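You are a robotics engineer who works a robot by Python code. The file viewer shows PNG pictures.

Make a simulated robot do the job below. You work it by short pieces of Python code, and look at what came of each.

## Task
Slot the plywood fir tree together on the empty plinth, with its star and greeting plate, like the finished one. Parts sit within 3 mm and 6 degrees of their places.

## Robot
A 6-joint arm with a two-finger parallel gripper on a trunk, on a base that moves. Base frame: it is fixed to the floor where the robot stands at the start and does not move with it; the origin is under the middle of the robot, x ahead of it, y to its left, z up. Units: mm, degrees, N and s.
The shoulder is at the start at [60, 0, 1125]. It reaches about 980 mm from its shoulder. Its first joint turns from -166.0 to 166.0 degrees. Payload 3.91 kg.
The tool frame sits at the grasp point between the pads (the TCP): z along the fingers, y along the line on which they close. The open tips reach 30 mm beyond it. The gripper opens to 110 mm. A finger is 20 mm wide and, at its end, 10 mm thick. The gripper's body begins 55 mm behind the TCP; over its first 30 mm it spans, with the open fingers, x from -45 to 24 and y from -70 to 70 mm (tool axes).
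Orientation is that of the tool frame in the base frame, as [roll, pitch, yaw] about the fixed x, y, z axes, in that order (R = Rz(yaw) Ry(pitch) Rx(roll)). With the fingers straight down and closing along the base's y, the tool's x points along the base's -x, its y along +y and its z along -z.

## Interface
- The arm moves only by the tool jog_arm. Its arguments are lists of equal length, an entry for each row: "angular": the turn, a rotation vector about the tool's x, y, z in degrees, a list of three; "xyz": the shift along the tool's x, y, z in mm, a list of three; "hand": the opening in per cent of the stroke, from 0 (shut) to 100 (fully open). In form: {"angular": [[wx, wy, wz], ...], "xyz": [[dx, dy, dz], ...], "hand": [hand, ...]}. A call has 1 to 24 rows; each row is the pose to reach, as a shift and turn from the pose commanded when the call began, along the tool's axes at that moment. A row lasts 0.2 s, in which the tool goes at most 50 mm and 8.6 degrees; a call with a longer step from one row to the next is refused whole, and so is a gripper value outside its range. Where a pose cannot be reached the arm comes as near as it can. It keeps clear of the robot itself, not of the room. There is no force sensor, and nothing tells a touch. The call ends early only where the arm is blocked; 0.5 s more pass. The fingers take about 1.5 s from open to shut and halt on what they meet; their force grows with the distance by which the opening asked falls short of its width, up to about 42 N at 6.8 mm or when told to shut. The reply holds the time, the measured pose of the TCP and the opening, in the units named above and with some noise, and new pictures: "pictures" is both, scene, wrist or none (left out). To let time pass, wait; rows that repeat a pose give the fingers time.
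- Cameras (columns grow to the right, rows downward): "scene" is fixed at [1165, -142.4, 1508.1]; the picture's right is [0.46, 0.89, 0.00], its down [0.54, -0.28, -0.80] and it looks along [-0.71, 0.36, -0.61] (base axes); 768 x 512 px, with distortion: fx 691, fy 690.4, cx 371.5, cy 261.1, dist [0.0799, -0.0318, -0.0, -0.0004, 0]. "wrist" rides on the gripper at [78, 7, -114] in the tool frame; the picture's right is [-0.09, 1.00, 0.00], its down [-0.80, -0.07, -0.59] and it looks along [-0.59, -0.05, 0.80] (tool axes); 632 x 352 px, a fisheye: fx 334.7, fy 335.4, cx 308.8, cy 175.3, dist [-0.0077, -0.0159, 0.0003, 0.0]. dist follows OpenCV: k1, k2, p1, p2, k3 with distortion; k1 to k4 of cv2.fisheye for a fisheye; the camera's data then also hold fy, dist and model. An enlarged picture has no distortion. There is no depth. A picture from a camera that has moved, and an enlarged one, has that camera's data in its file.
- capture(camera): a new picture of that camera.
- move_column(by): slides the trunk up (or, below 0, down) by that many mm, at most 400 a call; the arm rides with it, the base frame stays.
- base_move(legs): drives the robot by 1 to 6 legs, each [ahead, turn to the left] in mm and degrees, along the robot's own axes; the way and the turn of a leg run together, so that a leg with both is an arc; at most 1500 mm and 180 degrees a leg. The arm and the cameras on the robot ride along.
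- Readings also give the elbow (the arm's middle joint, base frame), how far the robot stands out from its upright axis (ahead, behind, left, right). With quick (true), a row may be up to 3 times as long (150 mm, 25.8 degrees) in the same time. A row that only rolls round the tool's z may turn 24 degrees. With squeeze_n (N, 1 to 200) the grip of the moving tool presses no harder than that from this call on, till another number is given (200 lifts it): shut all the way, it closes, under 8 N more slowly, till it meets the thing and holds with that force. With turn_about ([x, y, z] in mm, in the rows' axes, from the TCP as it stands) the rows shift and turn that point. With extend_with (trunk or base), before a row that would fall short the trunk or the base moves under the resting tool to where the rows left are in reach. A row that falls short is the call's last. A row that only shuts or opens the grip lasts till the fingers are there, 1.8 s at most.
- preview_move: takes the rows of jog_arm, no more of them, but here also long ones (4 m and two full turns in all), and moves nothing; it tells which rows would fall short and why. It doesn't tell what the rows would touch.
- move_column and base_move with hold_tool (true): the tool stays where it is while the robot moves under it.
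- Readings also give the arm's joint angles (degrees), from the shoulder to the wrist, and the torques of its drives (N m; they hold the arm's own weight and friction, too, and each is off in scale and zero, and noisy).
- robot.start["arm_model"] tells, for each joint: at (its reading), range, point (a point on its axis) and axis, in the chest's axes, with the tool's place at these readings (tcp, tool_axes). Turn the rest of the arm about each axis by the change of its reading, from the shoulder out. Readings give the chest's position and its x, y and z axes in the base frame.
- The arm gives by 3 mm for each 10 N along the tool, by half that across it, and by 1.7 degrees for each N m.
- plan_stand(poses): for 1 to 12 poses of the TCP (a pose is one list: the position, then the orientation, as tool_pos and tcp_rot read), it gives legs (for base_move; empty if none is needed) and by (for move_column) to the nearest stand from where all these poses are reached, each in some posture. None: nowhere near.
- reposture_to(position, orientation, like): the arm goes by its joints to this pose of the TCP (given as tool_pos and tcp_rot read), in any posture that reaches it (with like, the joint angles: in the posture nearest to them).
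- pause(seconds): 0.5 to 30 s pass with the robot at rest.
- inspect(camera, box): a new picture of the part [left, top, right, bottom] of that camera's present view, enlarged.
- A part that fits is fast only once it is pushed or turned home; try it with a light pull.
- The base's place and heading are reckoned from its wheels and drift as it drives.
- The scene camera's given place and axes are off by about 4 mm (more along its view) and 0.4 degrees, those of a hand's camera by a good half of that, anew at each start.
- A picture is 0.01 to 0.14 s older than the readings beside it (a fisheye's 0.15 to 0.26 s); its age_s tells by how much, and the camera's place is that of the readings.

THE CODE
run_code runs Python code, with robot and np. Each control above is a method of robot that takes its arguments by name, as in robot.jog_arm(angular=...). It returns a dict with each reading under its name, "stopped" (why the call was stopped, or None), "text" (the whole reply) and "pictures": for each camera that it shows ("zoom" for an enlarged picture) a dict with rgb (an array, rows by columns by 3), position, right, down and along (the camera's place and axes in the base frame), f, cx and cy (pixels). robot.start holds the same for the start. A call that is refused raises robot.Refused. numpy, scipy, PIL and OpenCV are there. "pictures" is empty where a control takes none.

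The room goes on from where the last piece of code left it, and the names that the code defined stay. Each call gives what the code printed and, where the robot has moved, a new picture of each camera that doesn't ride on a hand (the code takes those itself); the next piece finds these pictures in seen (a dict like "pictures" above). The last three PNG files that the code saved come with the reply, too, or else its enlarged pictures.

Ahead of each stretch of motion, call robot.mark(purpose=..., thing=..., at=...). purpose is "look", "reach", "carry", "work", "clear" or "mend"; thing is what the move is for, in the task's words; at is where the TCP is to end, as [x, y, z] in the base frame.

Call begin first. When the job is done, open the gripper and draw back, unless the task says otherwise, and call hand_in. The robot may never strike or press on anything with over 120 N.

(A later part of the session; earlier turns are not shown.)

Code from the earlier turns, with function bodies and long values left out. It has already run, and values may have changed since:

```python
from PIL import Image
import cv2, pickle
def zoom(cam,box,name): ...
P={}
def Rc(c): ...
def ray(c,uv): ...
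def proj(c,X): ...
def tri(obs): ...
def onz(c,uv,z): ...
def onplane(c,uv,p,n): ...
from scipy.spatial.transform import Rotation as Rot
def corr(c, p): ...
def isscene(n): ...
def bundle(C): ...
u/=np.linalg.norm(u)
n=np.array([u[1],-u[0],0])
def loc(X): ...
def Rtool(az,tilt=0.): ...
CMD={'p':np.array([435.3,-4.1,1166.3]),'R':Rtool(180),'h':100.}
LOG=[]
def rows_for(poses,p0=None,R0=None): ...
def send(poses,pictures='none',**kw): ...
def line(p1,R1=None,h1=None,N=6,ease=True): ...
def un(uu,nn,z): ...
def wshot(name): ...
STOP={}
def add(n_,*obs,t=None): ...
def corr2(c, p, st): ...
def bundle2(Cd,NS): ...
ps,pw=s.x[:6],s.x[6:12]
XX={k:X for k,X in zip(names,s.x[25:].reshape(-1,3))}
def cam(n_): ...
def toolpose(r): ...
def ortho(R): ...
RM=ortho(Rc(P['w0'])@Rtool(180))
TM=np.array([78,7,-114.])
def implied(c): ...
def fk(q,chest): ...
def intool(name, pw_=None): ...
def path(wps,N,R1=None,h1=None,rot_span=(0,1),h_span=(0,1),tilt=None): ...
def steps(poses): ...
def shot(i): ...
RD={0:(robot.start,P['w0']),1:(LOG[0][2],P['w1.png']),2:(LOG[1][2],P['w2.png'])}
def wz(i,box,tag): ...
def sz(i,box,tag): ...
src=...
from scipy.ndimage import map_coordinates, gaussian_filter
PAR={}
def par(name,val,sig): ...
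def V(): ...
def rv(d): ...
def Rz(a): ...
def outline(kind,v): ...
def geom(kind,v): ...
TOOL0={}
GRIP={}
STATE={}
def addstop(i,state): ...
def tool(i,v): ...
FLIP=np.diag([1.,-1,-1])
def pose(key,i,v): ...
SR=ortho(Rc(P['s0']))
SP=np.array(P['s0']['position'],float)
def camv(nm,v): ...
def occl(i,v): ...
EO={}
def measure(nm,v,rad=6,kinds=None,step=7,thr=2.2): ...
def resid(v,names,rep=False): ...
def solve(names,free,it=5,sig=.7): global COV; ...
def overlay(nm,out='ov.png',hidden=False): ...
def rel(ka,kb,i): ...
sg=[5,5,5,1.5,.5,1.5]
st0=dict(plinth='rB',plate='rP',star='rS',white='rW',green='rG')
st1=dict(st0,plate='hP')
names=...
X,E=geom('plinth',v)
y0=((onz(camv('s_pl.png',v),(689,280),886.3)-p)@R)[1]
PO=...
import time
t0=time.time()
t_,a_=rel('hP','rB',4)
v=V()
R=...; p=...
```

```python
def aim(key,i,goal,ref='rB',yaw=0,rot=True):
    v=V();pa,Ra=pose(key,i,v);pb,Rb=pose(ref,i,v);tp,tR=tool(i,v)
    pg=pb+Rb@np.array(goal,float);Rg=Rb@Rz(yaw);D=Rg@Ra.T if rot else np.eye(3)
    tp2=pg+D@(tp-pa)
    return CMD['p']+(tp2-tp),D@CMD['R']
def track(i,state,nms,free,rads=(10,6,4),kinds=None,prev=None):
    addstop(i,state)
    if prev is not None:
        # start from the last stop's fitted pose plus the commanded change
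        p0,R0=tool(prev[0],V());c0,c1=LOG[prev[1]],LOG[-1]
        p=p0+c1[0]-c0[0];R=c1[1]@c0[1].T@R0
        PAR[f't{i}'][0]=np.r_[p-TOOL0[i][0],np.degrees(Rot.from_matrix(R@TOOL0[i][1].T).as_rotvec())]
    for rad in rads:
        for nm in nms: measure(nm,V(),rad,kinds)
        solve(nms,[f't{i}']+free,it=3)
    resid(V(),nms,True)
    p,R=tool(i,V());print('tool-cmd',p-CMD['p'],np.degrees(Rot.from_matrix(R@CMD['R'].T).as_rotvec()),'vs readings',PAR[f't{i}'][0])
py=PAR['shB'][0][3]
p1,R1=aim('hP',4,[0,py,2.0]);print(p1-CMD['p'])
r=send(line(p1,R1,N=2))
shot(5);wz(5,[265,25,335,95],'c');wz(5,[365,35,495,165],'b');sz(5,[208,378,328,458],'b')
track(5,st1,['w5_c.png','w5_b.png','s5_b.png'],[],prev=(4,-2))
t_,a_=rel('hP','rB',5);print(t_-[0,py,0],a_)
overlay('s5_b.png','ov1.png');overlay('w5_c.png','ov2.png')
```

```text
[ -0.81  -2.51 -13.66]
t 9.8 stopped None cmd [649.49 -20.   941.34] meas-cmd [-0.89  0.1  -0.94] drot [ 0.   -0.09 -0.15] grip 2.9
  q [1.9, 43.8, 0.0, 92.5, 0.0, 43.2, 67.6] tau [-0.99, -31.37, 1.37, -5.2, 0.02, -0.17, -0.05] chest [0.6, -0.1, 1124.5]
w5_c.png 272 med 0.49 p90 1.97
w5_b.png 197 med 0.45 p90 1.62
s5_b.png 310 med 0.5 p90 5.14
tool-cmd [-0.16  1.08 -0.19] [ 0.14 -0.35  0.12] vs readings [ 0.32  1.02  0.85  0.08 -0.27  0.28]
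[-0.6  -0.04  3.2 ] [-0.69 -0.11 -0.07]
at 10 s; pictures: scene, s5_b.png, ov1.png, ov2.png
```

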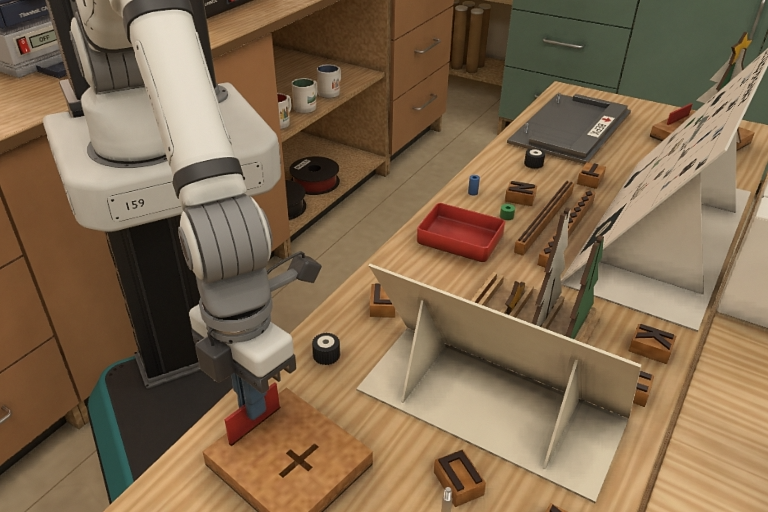

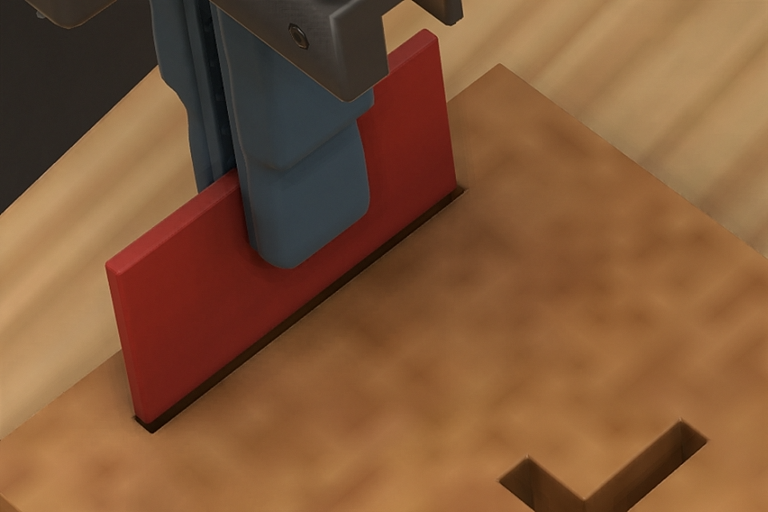

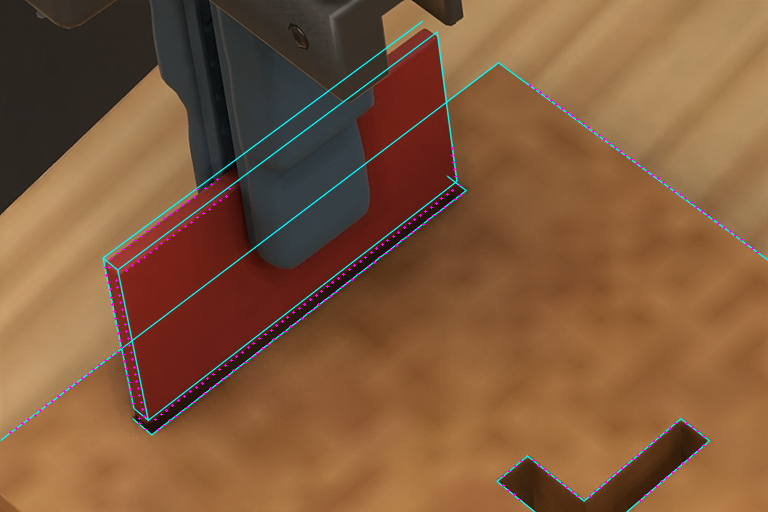

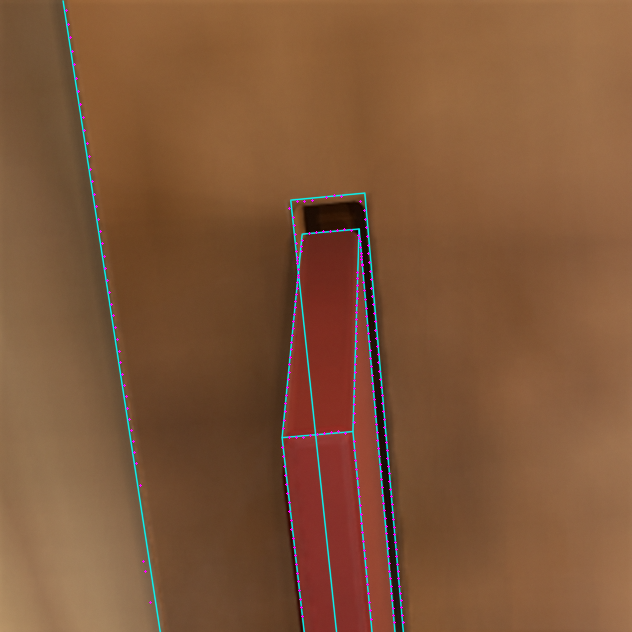

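```python
nms=['w5_c.png','w5_b.png','s5_b.png']
PAR['t5'][0]=np.zeros(6)
for nm in nms: EO[nm]=[]
X,E=geom('plate',V());print(X)
PO[:]=[('s5_b.png','plate','hP',3,(149,425)),('s5_b.png','plate','hP',0,(457,187)),('s5_b.png','plate','hP',6,(106,264)),('w5_c.png','plinth','rB',5,(363,201)),('w5_c.png','plinth','rB',6,(290,206))]
solve(nms,['t5']);PO.clear();print(PAR['t5'][0])
for rad in (8,5,3):
    for nm in nms: measure(nm,V(),rad)
    solve(nms,['t5'],it=3)
resid(V(),nms,True);print(PAR['t5'][0])
t_,a_=rel('hP','rB',5);print(t_-[0,py,0],a_)
overlay('s5_b.png','ov1.png');overlay('w5_c.png','ov2.png');overlay('w5_b.png','ov3.png')
```

```text
[[ 35.66  -1.93   0.  ]
 [ 35.66  -1.93  39.03]
 [-35.66  -1.93  39.03]
 [-35.66  -1.93   0.  ]
 [ 35.66   1.93   0.  ]
 [ 35.66   1.93  39.03]
 [-35.66   1.93  39.03]
 [-35.66   1.93   0.  ]]
[ 0.46  1.1  -0.73  0.02  0.    0.03]
w5_c.png 270 med 0.47 p90 1.39
w5_b.png 197 med 0.41 p90 1.65
s5_b.png 228 med 0.23 p90 1.68
[ 0.4   1.08  1.12  0.05 -0.15  0.29]
[-0.56 -0.02  3.47] [-0.58 -0.13 -0.06]
at 10 s; pictures: ov1.png, ov2.png, ov3.png
```

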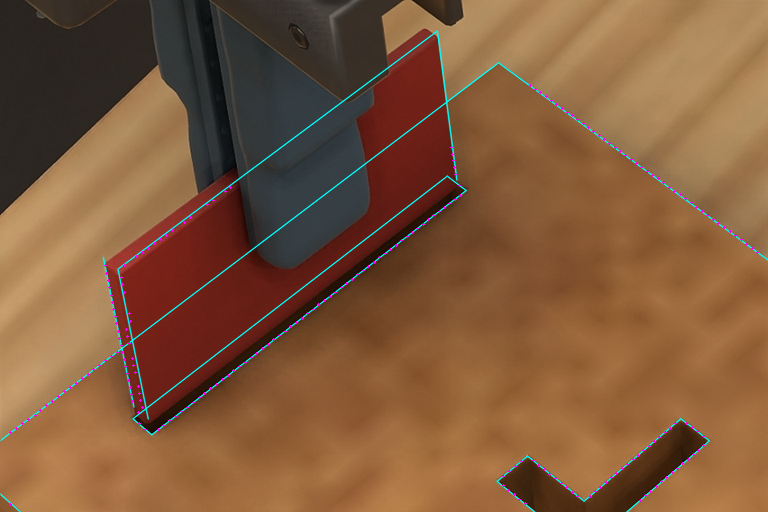

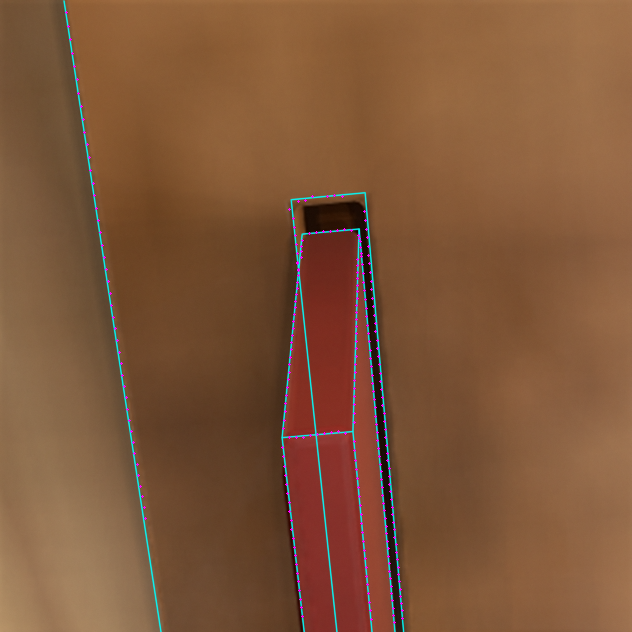

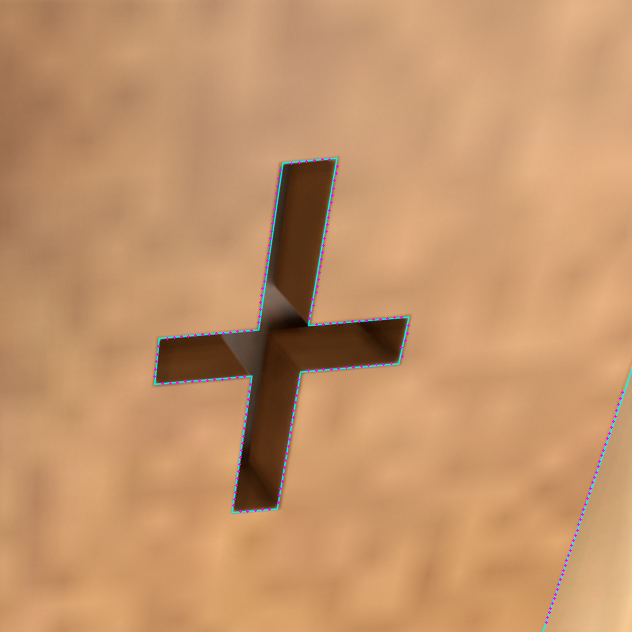

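```python
wz(5,[265,25,335,95],'c2');wz(5,[365,35,495,165],'b2');sz(5,[208,378,328,458],'b2')
for a,b in [('w5_c.png','w5_c2.png'),('w5_b.png','w5_b2.png'),('s5_b.png','s5_b2.png')]:
    A,B=[cv2.cvtColor(P[k]['rgb'],cv2.COLOR_RGB2GRAY).astype(np.float32) for k in (a,b)]
    print(a,P[a]['age_s'],P[b]['age_s'],P[a]['position'],P[b]['position'],np.abs(A-B).mean(),cv2.phaseCorrelate(A,B))
```

```text
w5_c.png 0.183 0.183 [ 627.8   55.6 1054. ] [ 627.8   55.6 1054. ] 1.1677165 ((0.004657233753221135, -0.00832812314166631), 0.9627817094326019)
w5_b.png 0.183 0.183 [ 627.8   55.6 1054. ] [ 627.8   55.6 1054. ] 1.2556031 ((-0.006891703007397609, -0.006385760770228899), 0.9772230279631913)
s5_b.png 0.034 0.034 [1165.  -142.4 1508.1] [1165.  -142.4 1508.1] 0.75898486 ((-0.0005360027094525321, 0.0016549412942481467), 1.0138223205382626)
at 10 s; pictures: w5_c2.png, w5_b2.png, s5_b2.png
```

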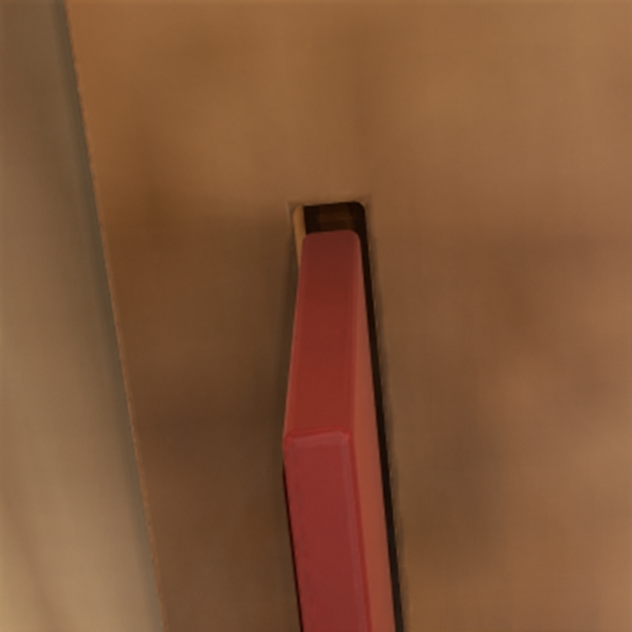

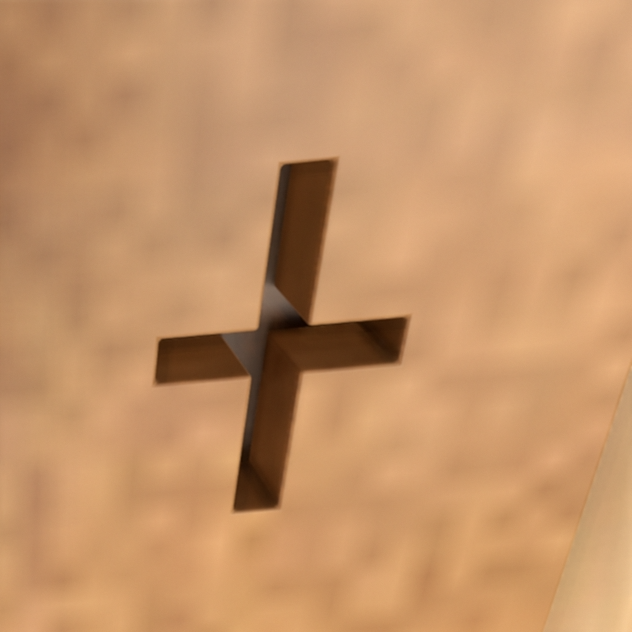

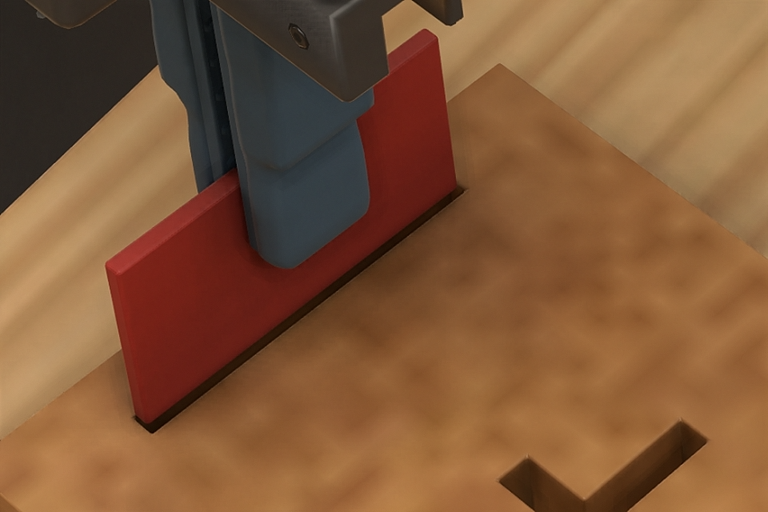

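```python
RD[55]=RD[5];addstop(55,st1);STOP['s5_b.png']=55
PO[:]=[('s5_b.png','plate','hP',3,(149,425)),('s5_b.png','plate','hP',0,(457,187)),('s5_b.png','plate','hP',6,(106,264))]
EO['s5_b.png']=[];solve(['s5_b.png'],['t55']);PO.clear()
for rad in (6,4,3):
    measure('s5_b.png',V(),rad);solve(['s5_b.png'],['t55'],it=3)
resid(V(),['s5_b.png'],True);print(PAR['t55'][0],COV['t55'])
t_,a_=rel('hP','rB',55);print('scene',t_-[0,py,0],a_)
nms=['w5_c.png','w5_b.png']
PAR['t5'][2][:]=[3,3,3,.3,.3,.3];PAR['t5'][0][2]=0
for rad in (12,8,5,3):
    for nm in nms: measure(nm,V(),rad)
    solve(nms,['t5'],it=3)
resid(V(),nms,True);print(PAR['t5'][0])
t_,a_=rel('hP','rB',5);print('wrist',t_-[0,py,0],a_)
overlay('s5_b.png','ov1.png');overlay('w5_c.png','ov2.png')
```

```text
s5_b.png 308 med 0.23 p90 0.92
[ 0.42  1.06 -0.7  -0.04  0.06  0.07] [0.33 0.09 0.38 0.08 0.07 0.07]
scene [-0.6   0.17  1.65] [-0.35 -0.11 -0.28]
w5_c.png 282 med 0.42 p90 1.45
w5_b.png 191 med 0.16 p90 0.51
[ 0.1   1.62  1.8   0.1  -0.09 -0.02]
wrist [0.11 0.11 4.15] [-0.53 -0.19 -0.37]
at 10 s; pictures: ov1.png, ov2.png
```

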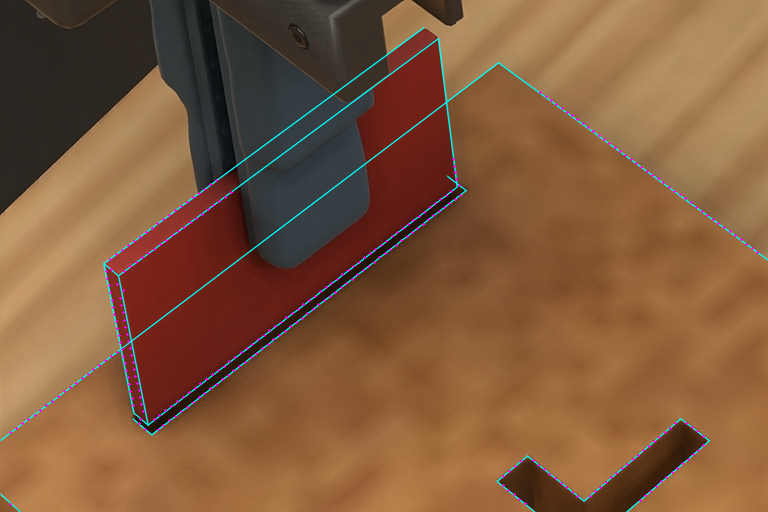

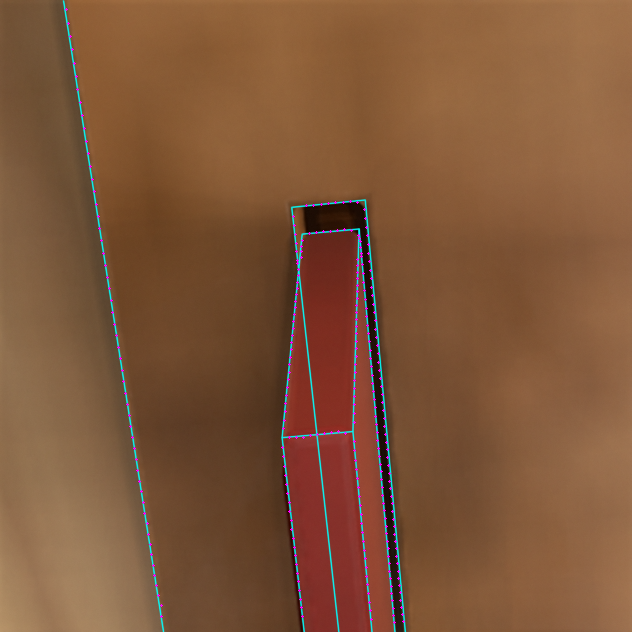

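```python
robot.mark(purpose='work',thing='greeting plate',at=[649.0,-19.5,924.5])
v=V();pb,Rb=pose('rB',0,v)
p0=CMD['p']+Rb@np.array([.5,-.12,0]);R1=Rz(.2)@CMD['R']
Z=np.array([0,0,1.])
r=send([(p0-Z*d,R1,0) for d in (0.3,1.5,3.5,5.5,6.5,6.5)])
shot(6);wz(6,[265,25,335,95],'c');wz(6,[365,35,505,175],'b');sz(6,[208,378,328,458],'b')
track(6,st1,['w6_c.png','w6_b.png','s6_b.png'],[],prev=(55,-2))
t_,a_=rel('hP','rB',6);print(t_-[0,py,0],a_)
overlay('s6_b.png','ov1.png');overlay('w6_c.png','ov2.png')
```

```text
t 11.1 stopped None cmd [649.42 -19.49 934.84] meas-cmd [ 0.38  0.19 -0.14] drot [ 0.1  -0.06  0.05] grip 2.9
  q [1.9, 44.5, 0.0, 92.3, -0.1, 42.8, 67.2] tau [-0.3, -30.38, 0.67, -5.08, 0.22, -0.34, -0.15] chest [0.3, -0.1, 1124.5]
w6_c.png 218 med 0.64 p90 2.26
w6_b.png 200 med 0.22 p90 0.53
s6_b.png 247 med 0.32 p90 1.32
tool-cmd [ 0.47  1.04 -0.57] [ 0.23 -0.04  0.21] vs readings [-0.38  0.4  -0.32  0.06 -0.03  0.1 ]
[-0.18 -0.51 -3.68] [-0.44 -0.31  0.23]
at 11 s; pictures: scene, s6_b.png, ov1.png, ov2.png
```

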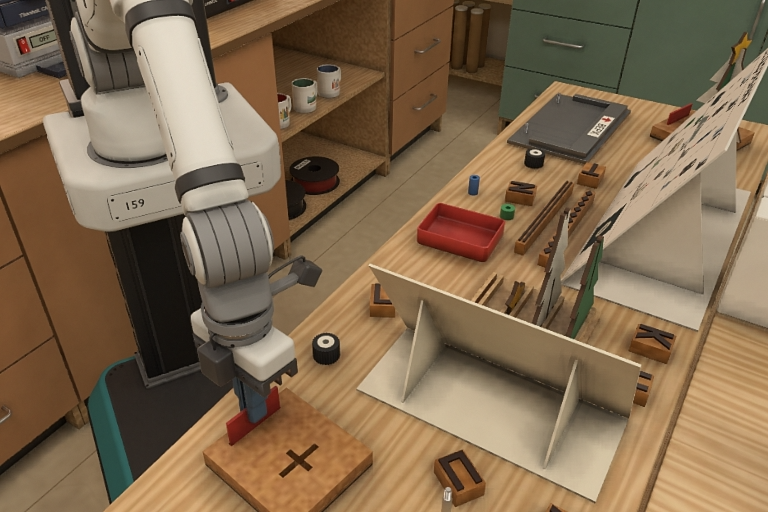

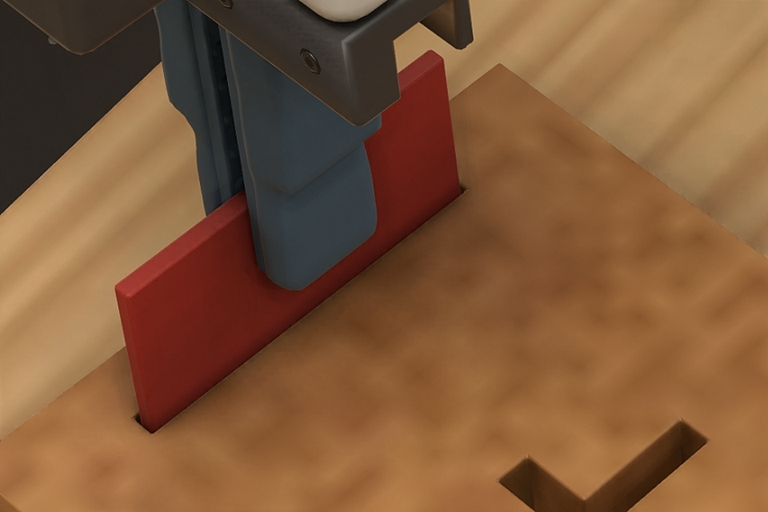

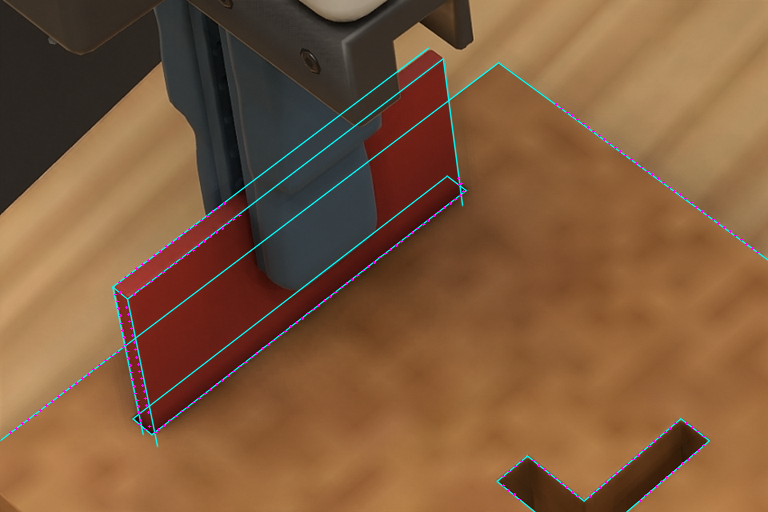

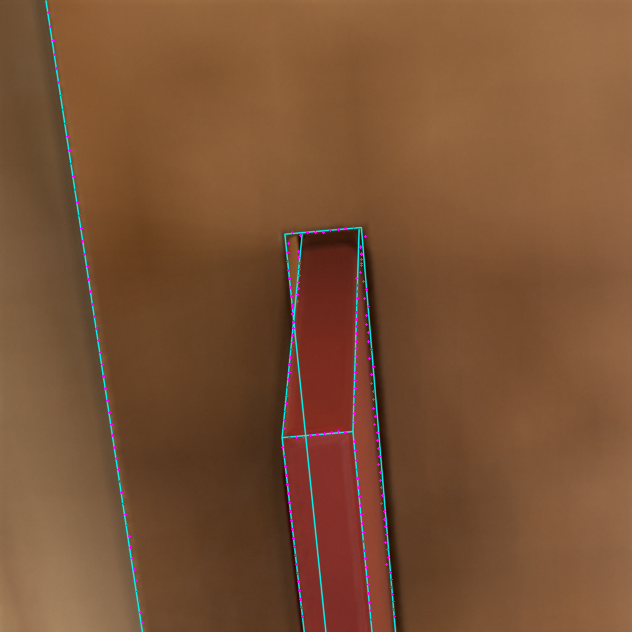

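```python
p0=CMD['p']+Rb@np.array([0.1,.35,0]);R1=CMD['R']
r=send([(p0-Z*d,R1,0) for d in (3,7,11,13.5,14.5,14.5)])
shot(7);wz(7,[255,25,345,115],'c');wz(7,[365,35,515,185],'b');sz(7,[208,378,328,458],'b')
addstop(7,st1);PAR['t7'][2][:]=[1,1,1,.15,.15,.15]
for rad in (12,8,5,3):
    for nm in ['w7_c.png','w7_b.png','s7_b.png']: measure(nm,V(),rad)
    solve(['w7_c.png','w7_b.png','s7_b.png'],['t7'],it=3)
resid(V(),['w7_c.png','w7_b.png','s7_b.png'],True);print(PAR['t7'][0])
t_,a_=rel('hP','rB',7);print(t_-[0,py,0],a_)
overlay('s7_b.png','ov1.png');overlay('w7_c.png','ov2.png')
```

```text
t 12.4 stopped None cmd [649.06 -19.52 920.34] meas-cmd [-0.46  0.12  2.56] drot [ 0.26 -0.21  0.05] grip 2.9
  q [1.9, 45.5, 0.0, 92.7, 0.1, 41.1, 67.0] tau [-0.43, -26.63, 0.89, -2.39, -0.06, 0.09, -0.13] chest [-0.0, -0.1, 1124.7]
w7_c.png 215 med 0.41 p90 1.06
w7_b.png 194 med 0.13 p90 0.42
s7_b.png 181 med 0.2 p90 0.61
[ 0.39  0.47 -0.19  0.04 -0.04  0.04]
[ -0.24  -0.53 -14.71] [-0.72 -0.26  0.19]
at 12 s; pictures: scene, s7_b.png, ov1.png, ov2.png
```

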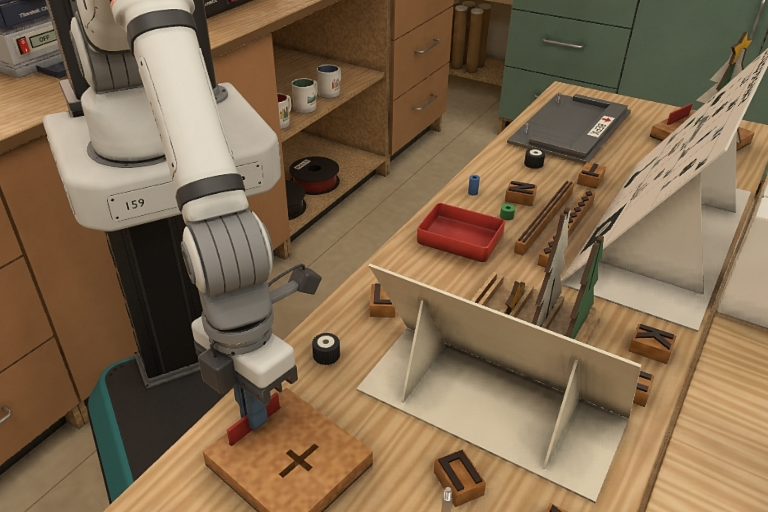

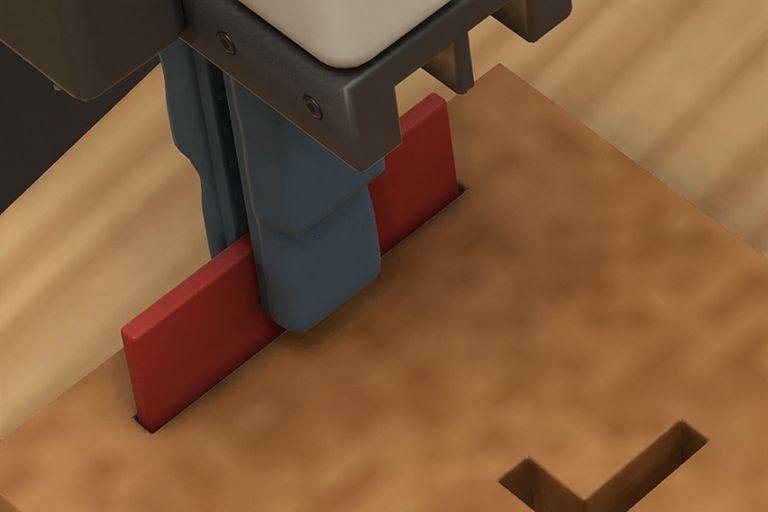

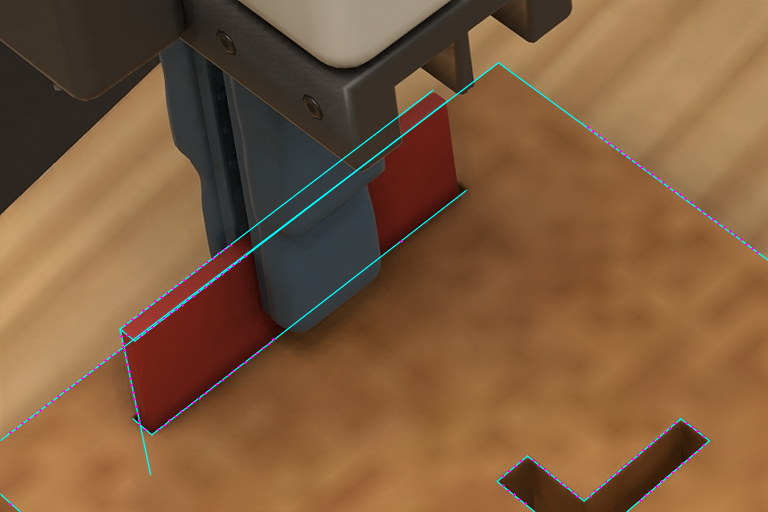

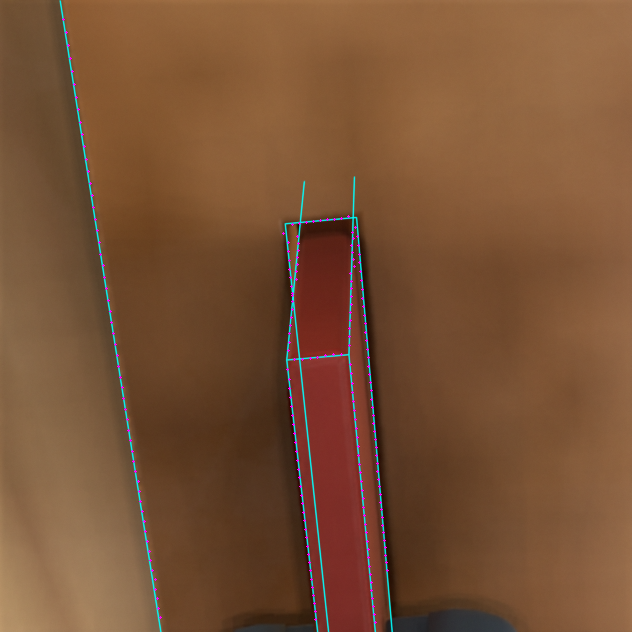

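```python
robot.mark(purpose='clear',thing='greeting plate',at=[649.,-19.5,978.])
p0=CMD['p']+Z*2.6
r=send([(p0,CMD['R'],0),(p0,CMD['R'],21)])
print(r['grip_width'])
if r['grip_width']>10:
    r=robot.move_column(by=55)
    CMD['p']=CMD['p']+Z*55;LOG.append((CMD['p'].copy(),CMD['R'].copy(),r))
    print(r['text'])
shot(8);wz(8,[265,0,485,140],'a');sz(8,[195,385,387,512],'a')
```

```text
t 13.3 stopped None cmd [649.06 -19.52 922.94] meas-cmd [0.34 0.82 1.26] drot [ 0.06  0.04 -0.05] grip 22.6
  q [1.9, 45.6, 0.0, 92.2, -0.2, 41.8, 67.3] tau [-0.59, -32.45, 1.18, -4.52, 0.1, -0.19, -0.13] chest [0.5, -0.1, 1124.5]
22.6
time: 14.6
tool_pos: [648.1, -18.7, 977.5]
tcp_rot: [179.7, 0.2, 110.8]
grip_width: 22.6
joint angles: [1.9, 45.6, 0.0, 92.4, -0.2, 41.8, 67.3]
joint torques: [-0.72, -32.29, 1.0, -4.35, 0.08, 0.0, -0.07]
elbow: [373.3, -8.4, 1430.4]
trunk travel left (down, up): [-605.0, 5.0]
robot x, y, heading: [3.3, 0.3, -0.2]
stands out: [710.0, 260.0, 263.0, 263.0]
chest position: [1.0, -0.8, 1178.6]
chest axes: [[1.0, 0.0, -0.0002], [0.0, 1.0, -0.0001], [0.0002, 0.0001, 1.0]]
at 15 s; pictures: scene, w8.png, w8_a.png, s8_a.png
```

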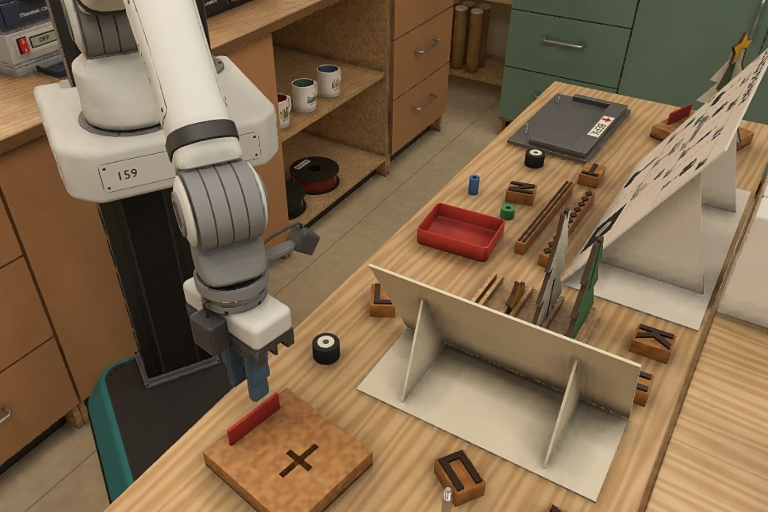

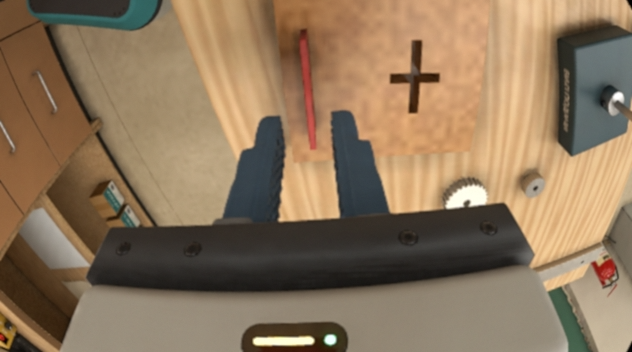

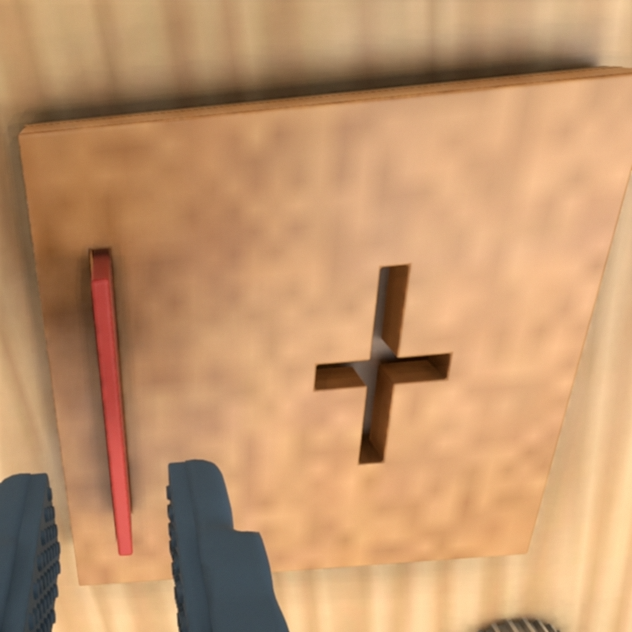

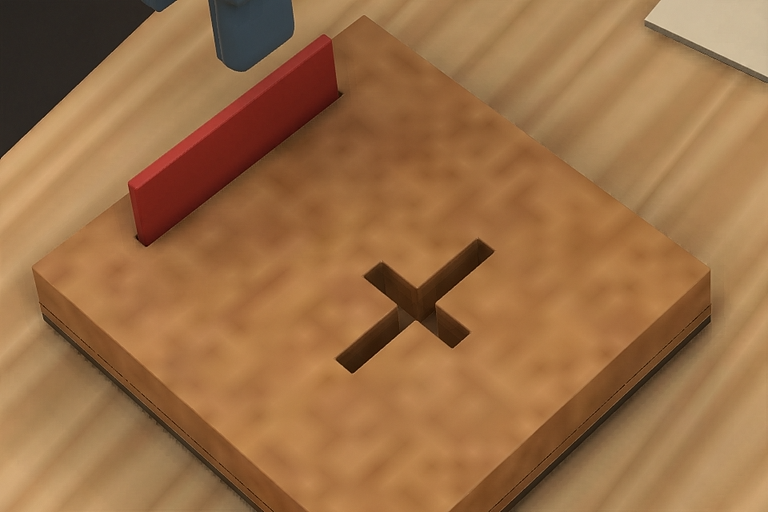

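```python
from scipy.spatial import cKDTree
def boxpts(x,y,z,d=4):
    g=np.stack(np.meshgrid(*[np.linspace(a,b,max(2,int((b-a)/d)+1)) for a,b in (x,y,z)],indexing='ij'),-1)
    m=np.zeros(g.shape[:3],bool);m[[0,-1]]=1;m[:,[0,-1]]=1;m[:,:,[0,-1]]=1
    return g[m]
def partpts(kind,d=2.):
    O,t=outline(kind,V());pts=[]
    for a,b in zip(O,np.roll(O,-1,0)): pts+=list(np.linspace(a,b,int(np.linalg.norm(b-a)/d)+2))
    g=np.stack(np.meshgrid(np.arange(-60,60,4.),np.arange(-30,170,4.)),-1).reshape(-1,2)
    pts+=[q for q in g if cv2.pointPolygonTest(O.astype(np.float32),(float(q[0]),float(q[1])),False)>0]
    pts=np.array(pts);return np.concatenate([np.c_[pts[:,0],np.full(len(pts),s*t/2),pts[:,1]] for s in(-1,1)])
def handpts(w):
    w=w/2
    return np.concatenate([boxpts((-10,10),(w,w+10),(5,30),2.5),boxpts((-10,10),(-w-10,-w),(5,30),2.5),boxpts((-12,12),(w,w+16),(-55,5)),boxpts((-12,12),(-w-16,-w),(-55,5)),
      boxpts((-25,25),(-70,70),(-125,-55),6),boxpts((-46,-20),(-24,24),(-115,-53),6),boxpts((30,102),(-14,28),(-140,-95),6),boxpts((-55,55),(-55,55),(-260,-125),10)])
S_=np.linspace(0,1,50)[:,None,None]
ENV={'board':np.array([un(-81-105*s,nn,862+178*s) for s in np.linspace(0,1,50) for nn in np.linspace(604,903,60)]),
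     'poster':np.array([un(uu,746+153*s,865+290*s) for s in np.linspace(0,1.05,60) for uu in np.linspace(118,500,60)]),
     'rails':np.array([un(uu,nn,885.5) for uu in np.linspace(-42,68,30) for nn in np.linspace(660,815,50)])}
def clearance(poses,state,held=None,skip=()):
    v=V();env=dict(ENV)
    for kind,key in state.items():
        if key.startswith('h'): continue
        p,R=pose(key,0,v)
        env[kind]=(boxpts((-62,62),(-52,88),(-24,0)) if kind=='plinth' else partpts(kind))@R.T+p
    trees={k:cKDTree(e) for k,e in env.items() if k not in skip};best={}
    q=[(CMD['p'],CMD['R'],CMD['h'])]+poses
    if held: d=v[held[1]];HP=partpts(held[0])@(FLIP@Rz(d[5])).T+d[:3]
    for j,(a,b) in enumerate(zip(q,q[1:])):
        for s in (.33,.66,1):
            p=a[0]+(b[0]-a[0])*s;R=ortho(a[1]+(b[1]-a[1])*s);w=max(5,1.1*b[2])
            for nm,pts in [('hand',handpts(w))]+([('part',HP)] if held else []):
                W=pts@R.T+p
                for k,t in trees.items():
                    dd=t.query(W,distance_upper_bound=60)[0].min()
                    if dd<best.get((nm,k),(60,0))[0]: best[(nm,k)]=(round(float(dd),1),j)
    print('steps',steps(poses),'clear',best)
    print(robot.preview_move(**rows_for(poses))['text'])
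p,R=pose('hP',7,V());par('rP2',[*p,0,0,110.86],[1,1,1,2,.5,1])
st2=dict(st0,plate='rP2')
print(loc(PAR['rG'][0][:3]),loc(PAR['rW'][0][:3]),loc(PAR['rS'][0][:3]))
G=PAR['rG'][0]
po=path([un(-322,570,1050),un(-230,635,1112),un(-125,735,1110),un(-45,797,1088),[G[0]+1.4,G[1]+.6,1066]],17,Rtool(120.5),21,rot_span=(.1,.85))
po.append(po[-1])
clearance(po,st2)
```

```text
[ 14.61 805.59 885.64] [ 14.22 760.79 885.55] [ 13.91 715.85 893.82]
steps (np.float64(40.242918614867406), np.float64(1.2724156348083873)) clear {('hand', 'plate'): (44.7, 0), ('hand', 'board'): (41.5, 8), ('hand', 'white'): (18.7, 17), ('hand', 'green'): (12.6, 17)}
every row is in reach
at 15 s; pictures: scene
```

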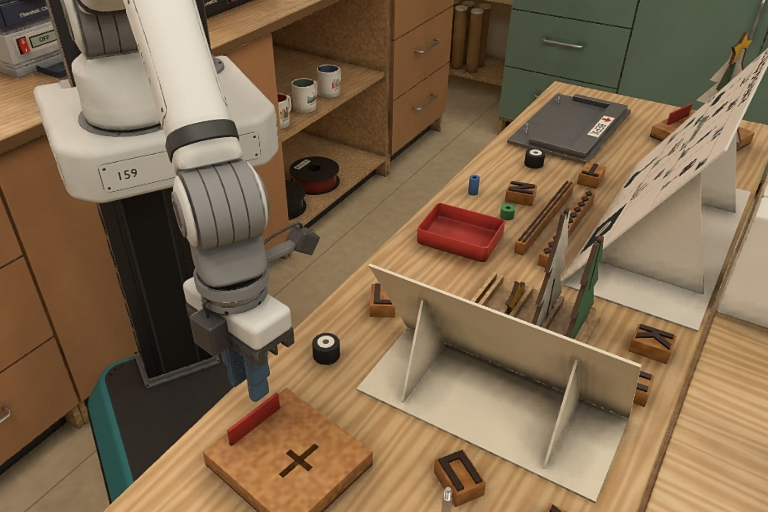

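```python
gx,gy=G[0]+1.4,G[1]+.5
po=path([un(-322,570,1050),un(-230,635,1112),un(-125,735,1110),un(-40,799,1092),[gx,gy,1060],[gx,gy,1012.5]],19,Rtool(120.5),21,rot_span=(.1,.8))
po.append(po[-1])
print(np.array([loc(p[0]) for p in po[-8:]]))
clearance(po,st2)
```

```text
[[ -72.47  777.07 1101.81]
 [ -45.65  795.61 1093.91]
 [ -15.51  805.66 1083.14]
 [  11.03  807.11 1067.46]
 [  14.34  807.06 1049.78]
 [  14.34  807.06 1029.73]
 [  14.34  807.06 1012.5 ]
 [  14.34  807.06 1012.5 ]]
steps (np.float64(39.922473484968386), np.float64(1.212391125075304)) clear {('hand', 'plate'): (44.5, 0), ('hand', 'board'): (41.4, 9), ('hand', 'white'): (15.9, 18), ('hand', 'green'): (7.0, 19), ('hand', 'poster'): (35.1, 18)}
every row is in reach
at 15 s; pictures: scene
```

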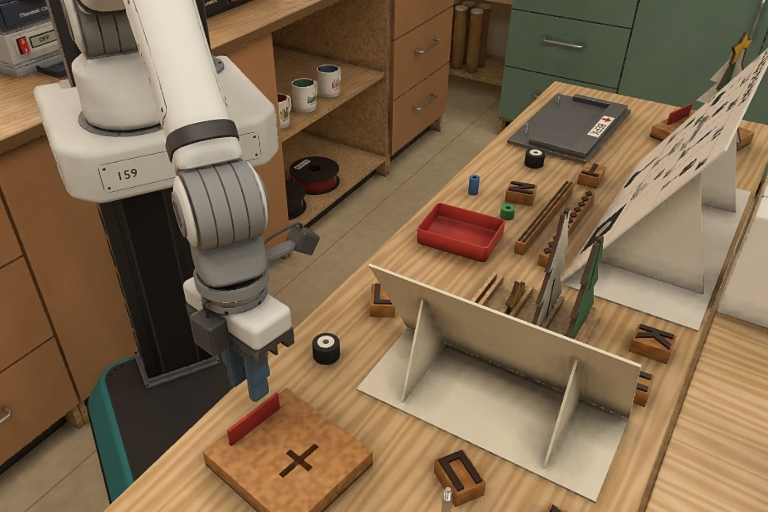

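```python
robot.mark(purpose='reach',thing='green tree panel',at=[float(gx),float(gy),1012.5])
r=send(po)
shot(9);wz(9,[215,0,405,215],'a');wz(9,[120,0,300,180],'b');sz(9,[505,195,655,345],'a')
nms=['w9_a.png','w9_b.png','s9_a.png']
track(9,st2,nms,[],rads=(10,7,4))
v=V();tp,tR=tool(9,v);p,R=pose('rG',9,v)
print('green in tool: top',tR.T@(p+R@[0,0,120]-tp),'bottom',tR.T@(p-tp),np.degrees(Rot.from_matrix(FLIP@tR.T@R).as_rotvec()))
overlay('w9_a.png','ov1.png');overlay('w9_b.png','ov2.png');overlay('s9_a.png','ov3.png')
```

```text
t 18.9 stopped None cmd [ 691.29  416.72 1012.5 ] meas-cmd [-0.49 -1.32 -0.4 ] drot [ 0.1  -0.17  0.1 ] grip 22.6
  q [-33.4, 69.7, 0.0, 36.1, -0.1, 74.0, 92.8] tau [-0.68, -39.99, 0.8, -5.86, 0.1, -0.21, -0.12] chest [0.8, -0.9, 1178.7]
w9_a.png 492 med 0.26 p90 2.29
w9_b.png 393 med 0.2 p90 0.46
s9_a.png 386 med 0.2 p90 0.57
tool-cmd [-1.27 -0.34 -0.76] [ 0.06 -0.31  0.09] vs readings [-0.82  0.22 -0.97  0.05 -0.13 -0.03]
green in tool: top [-0.14 -0.36  6.1 ] bottom [  0.16  -0.84 126.1 ] [ 0.23 -0.14 -0.09]
at 19 s; pictures: scene, ov1.png, ov2.png, ov3.png
```

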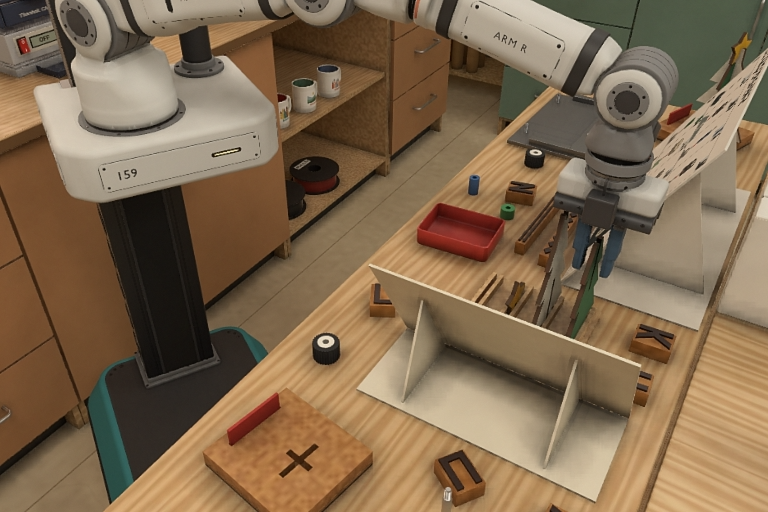

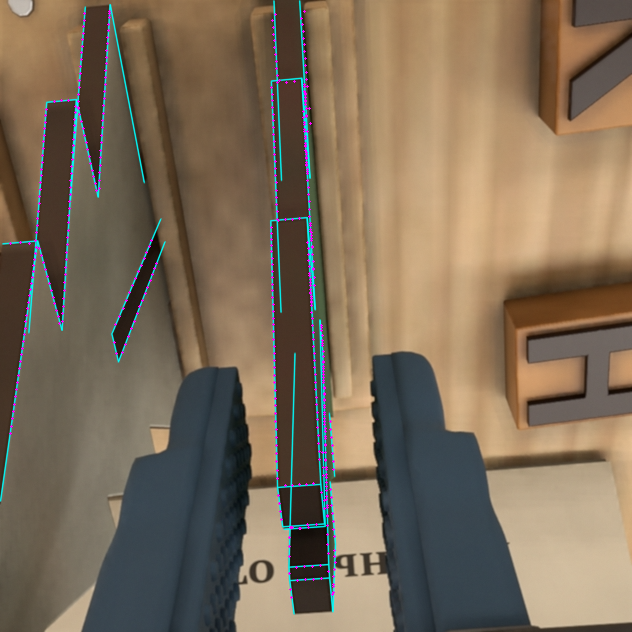

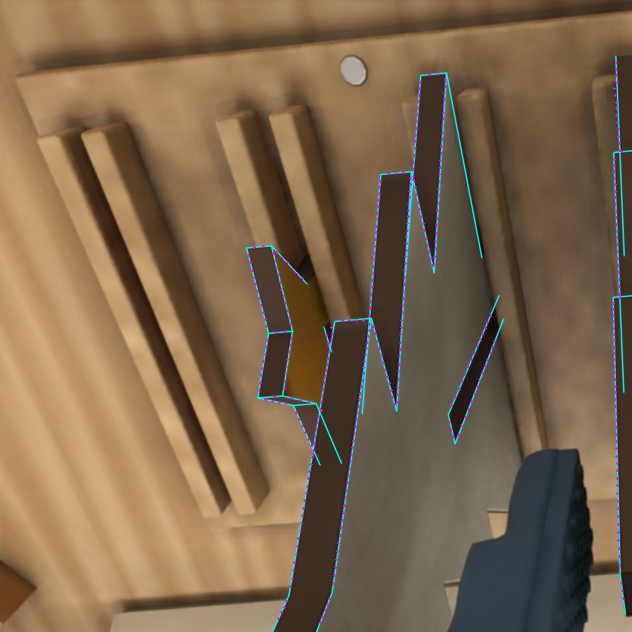

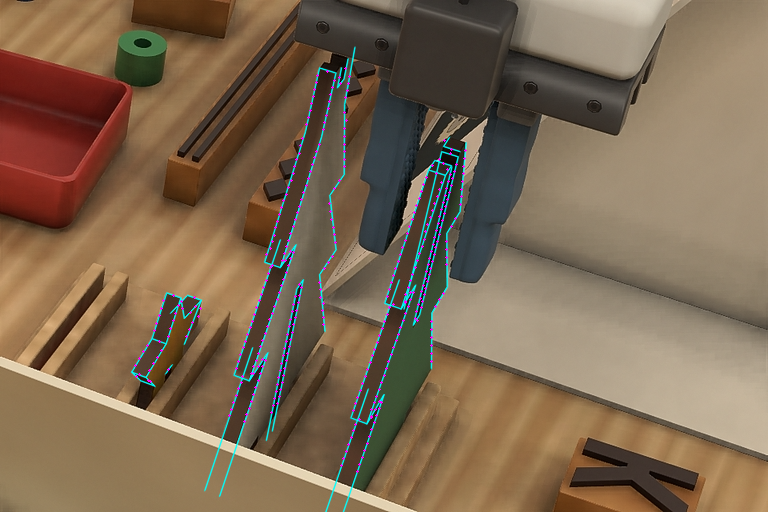

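```python
r=send([(CMD['p'],CMD['R'],0)])
par('hG',[0,-.05,126.1,0,-.14,0],[1.5,.5,1.5,.6,.6,.5])
st3=dict(st2,green='hG')
B=PAR['rB'][0]
tgt=np.array([B[0]-.3,B[1]-1.2,B[2]+16+126.1+8+.7])
po=path([[gx,gy,1042],un(-5,797,1095),un(-55,780,1150),un(-110,735,1200),un(-200,680,1215),un(-300,638,1190),[tgt[0],tgt[1],1100],tgt],22,Rtool(110.86),rot_span=(.3,.85))
po.append(po[-1])
print(np.array([loc(p[0]) for p in po]))
clearance(po,st3,('green','hG'))
```

```text
t 19.6 stopped None cmd [ 691.29  416.72 1012.5 ] meas-cmd [-0.19 -1.32 -0.8 ] drot [ 0.05 -0.09  0.1 ] grip 5.6
  q [-33.4, 69.8, 0.0, 36.0, -0.1, 74.1, 92.8] tau [-0.58, -39.74, 0.96, -6.56, 0.13, -0.01, -0.06] chest [1.0, -0.8, 1178.6]
[[  14.34  807.06 1026.62]
 [  14.28  807.02 1044.51]
 [   9.28  804.37 1065.82]
 [  -1.84  798.59 1089.08]
 [ -16.67  792.93 1111.88]
 [ -38.57  786.95 1134.32]
 [ -61.04  776.09 1156.4 ]
 [ -82.07  758.   1180.26]
 [-105.7   737.9  1198.4 ]
 [-134.89  719.25 1206.73]
 [-167.34  699.33 1212.69]
 [-199.99  680.01 1215.  ]
 [-234.65  662.85 1211.45]
 [-269.8   648.79 1202.58]
 [-298.16  638.64 1191.  ]
 [-320.78  631.52 1172.2 ]
 [-340.49  626.24 1144.14]
 [-352.08  623.41 1115.31]
 [-354.05  622.96 1090.91]
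 [-354.05  622.96 1069.29]
 [-354.05  622.96 1050.68]
 [-354.05  622.96 1036.13]
 [-354.05  622.96 1036.13]]
steps (np.float64(38.884811275619484), np.float64(1.3228971438172719)) clear {('hand', 'poster'): (37.4, 0), ('hand', 'white'): (20.8, 0), ('part', 'board'): (29.5, 10), ('part', 'poster'): (52.4, 2), ('part', 'rails'): (1.2, 0), ('part', 'white'): (10.7, 6), ('part', 'plinth'): (9.2, 21)}
every row is in reach
at 20 s; pictures: scene
```

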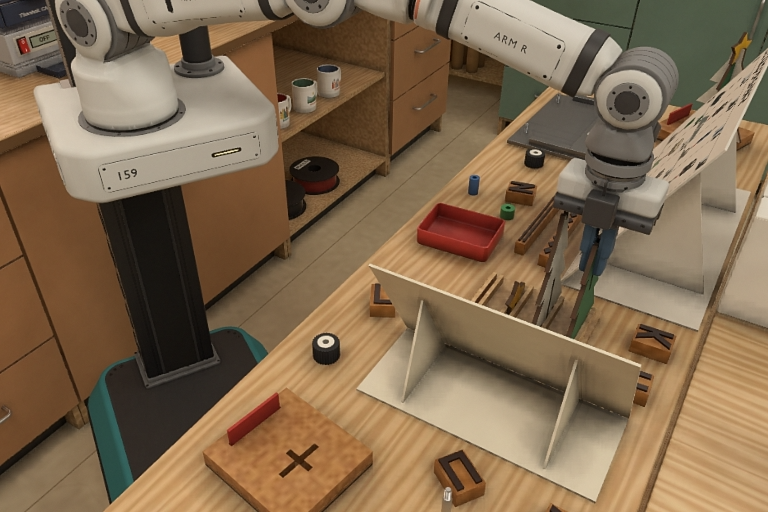

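```python
po=path([[gx,gy,1042],un(-12,799,1095),un(-72,786,1150),un(-122,745,1198),un(-205,682,1215),un(-300,638,1190),[tgt[0],tgt[1],1100],tgt],22,Rtool(110.86),rot_span=(.35,.85))
po.append(po[-1])
clearance(po,st3,('green','hG'))
```

```text
steps (np.float64(38.78535908267848), np.float64(1.4544161179967516)) clear {('hand', 'poster'): (37.4, 0), ('hand', 'white'): (20.8, 0), ('part', 'board'): (27.2, 10), ('part', 'poster'): (52.8, 1), ('part', 'rails'): (1.2, 0), ('part', 'white'): (21.7, 6), ('part', 'plinth'): (9.2, 21)}
every row is in reach
at 20 s; pictures: scene
```

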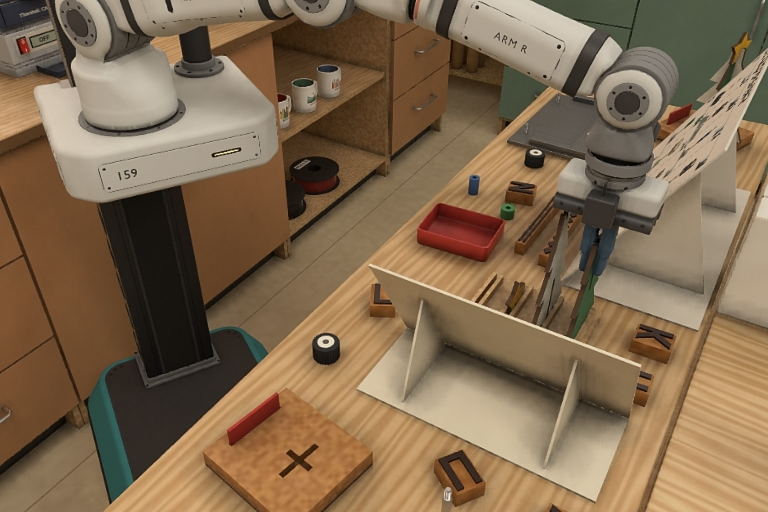

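```python
robot.mark(purpose='carry',thing='green tree panel',at=[float(B[0]),float(B[1]),1011.5])
r=send(po)
shot(10);wz(10,[195,0,395,200],'a');wz(10,[255,0,355,100],'c');sz(10,[215,330,395,510],'a');sz(10,[245,415,365,495],'b')
```

```text
t 24.5 stopped None cmd [ 716.51    5.67 1036.13] meas-cmd [-1.51  1.03  0.67] drot [0.02 0.22 0.04] grip 5.5
  q [-0.5, 49.0, 0.0, 74.4, 0.1, 56.8, 69.5] tau [-0.85, -34.68, 0.73, -5.48, 0.06, -0.22, -0.04] chest [0.7, -0.8, 1178.7]
at 25 s; pictures: scene, w10_c.png, s10_a.png, s10_b.png
```

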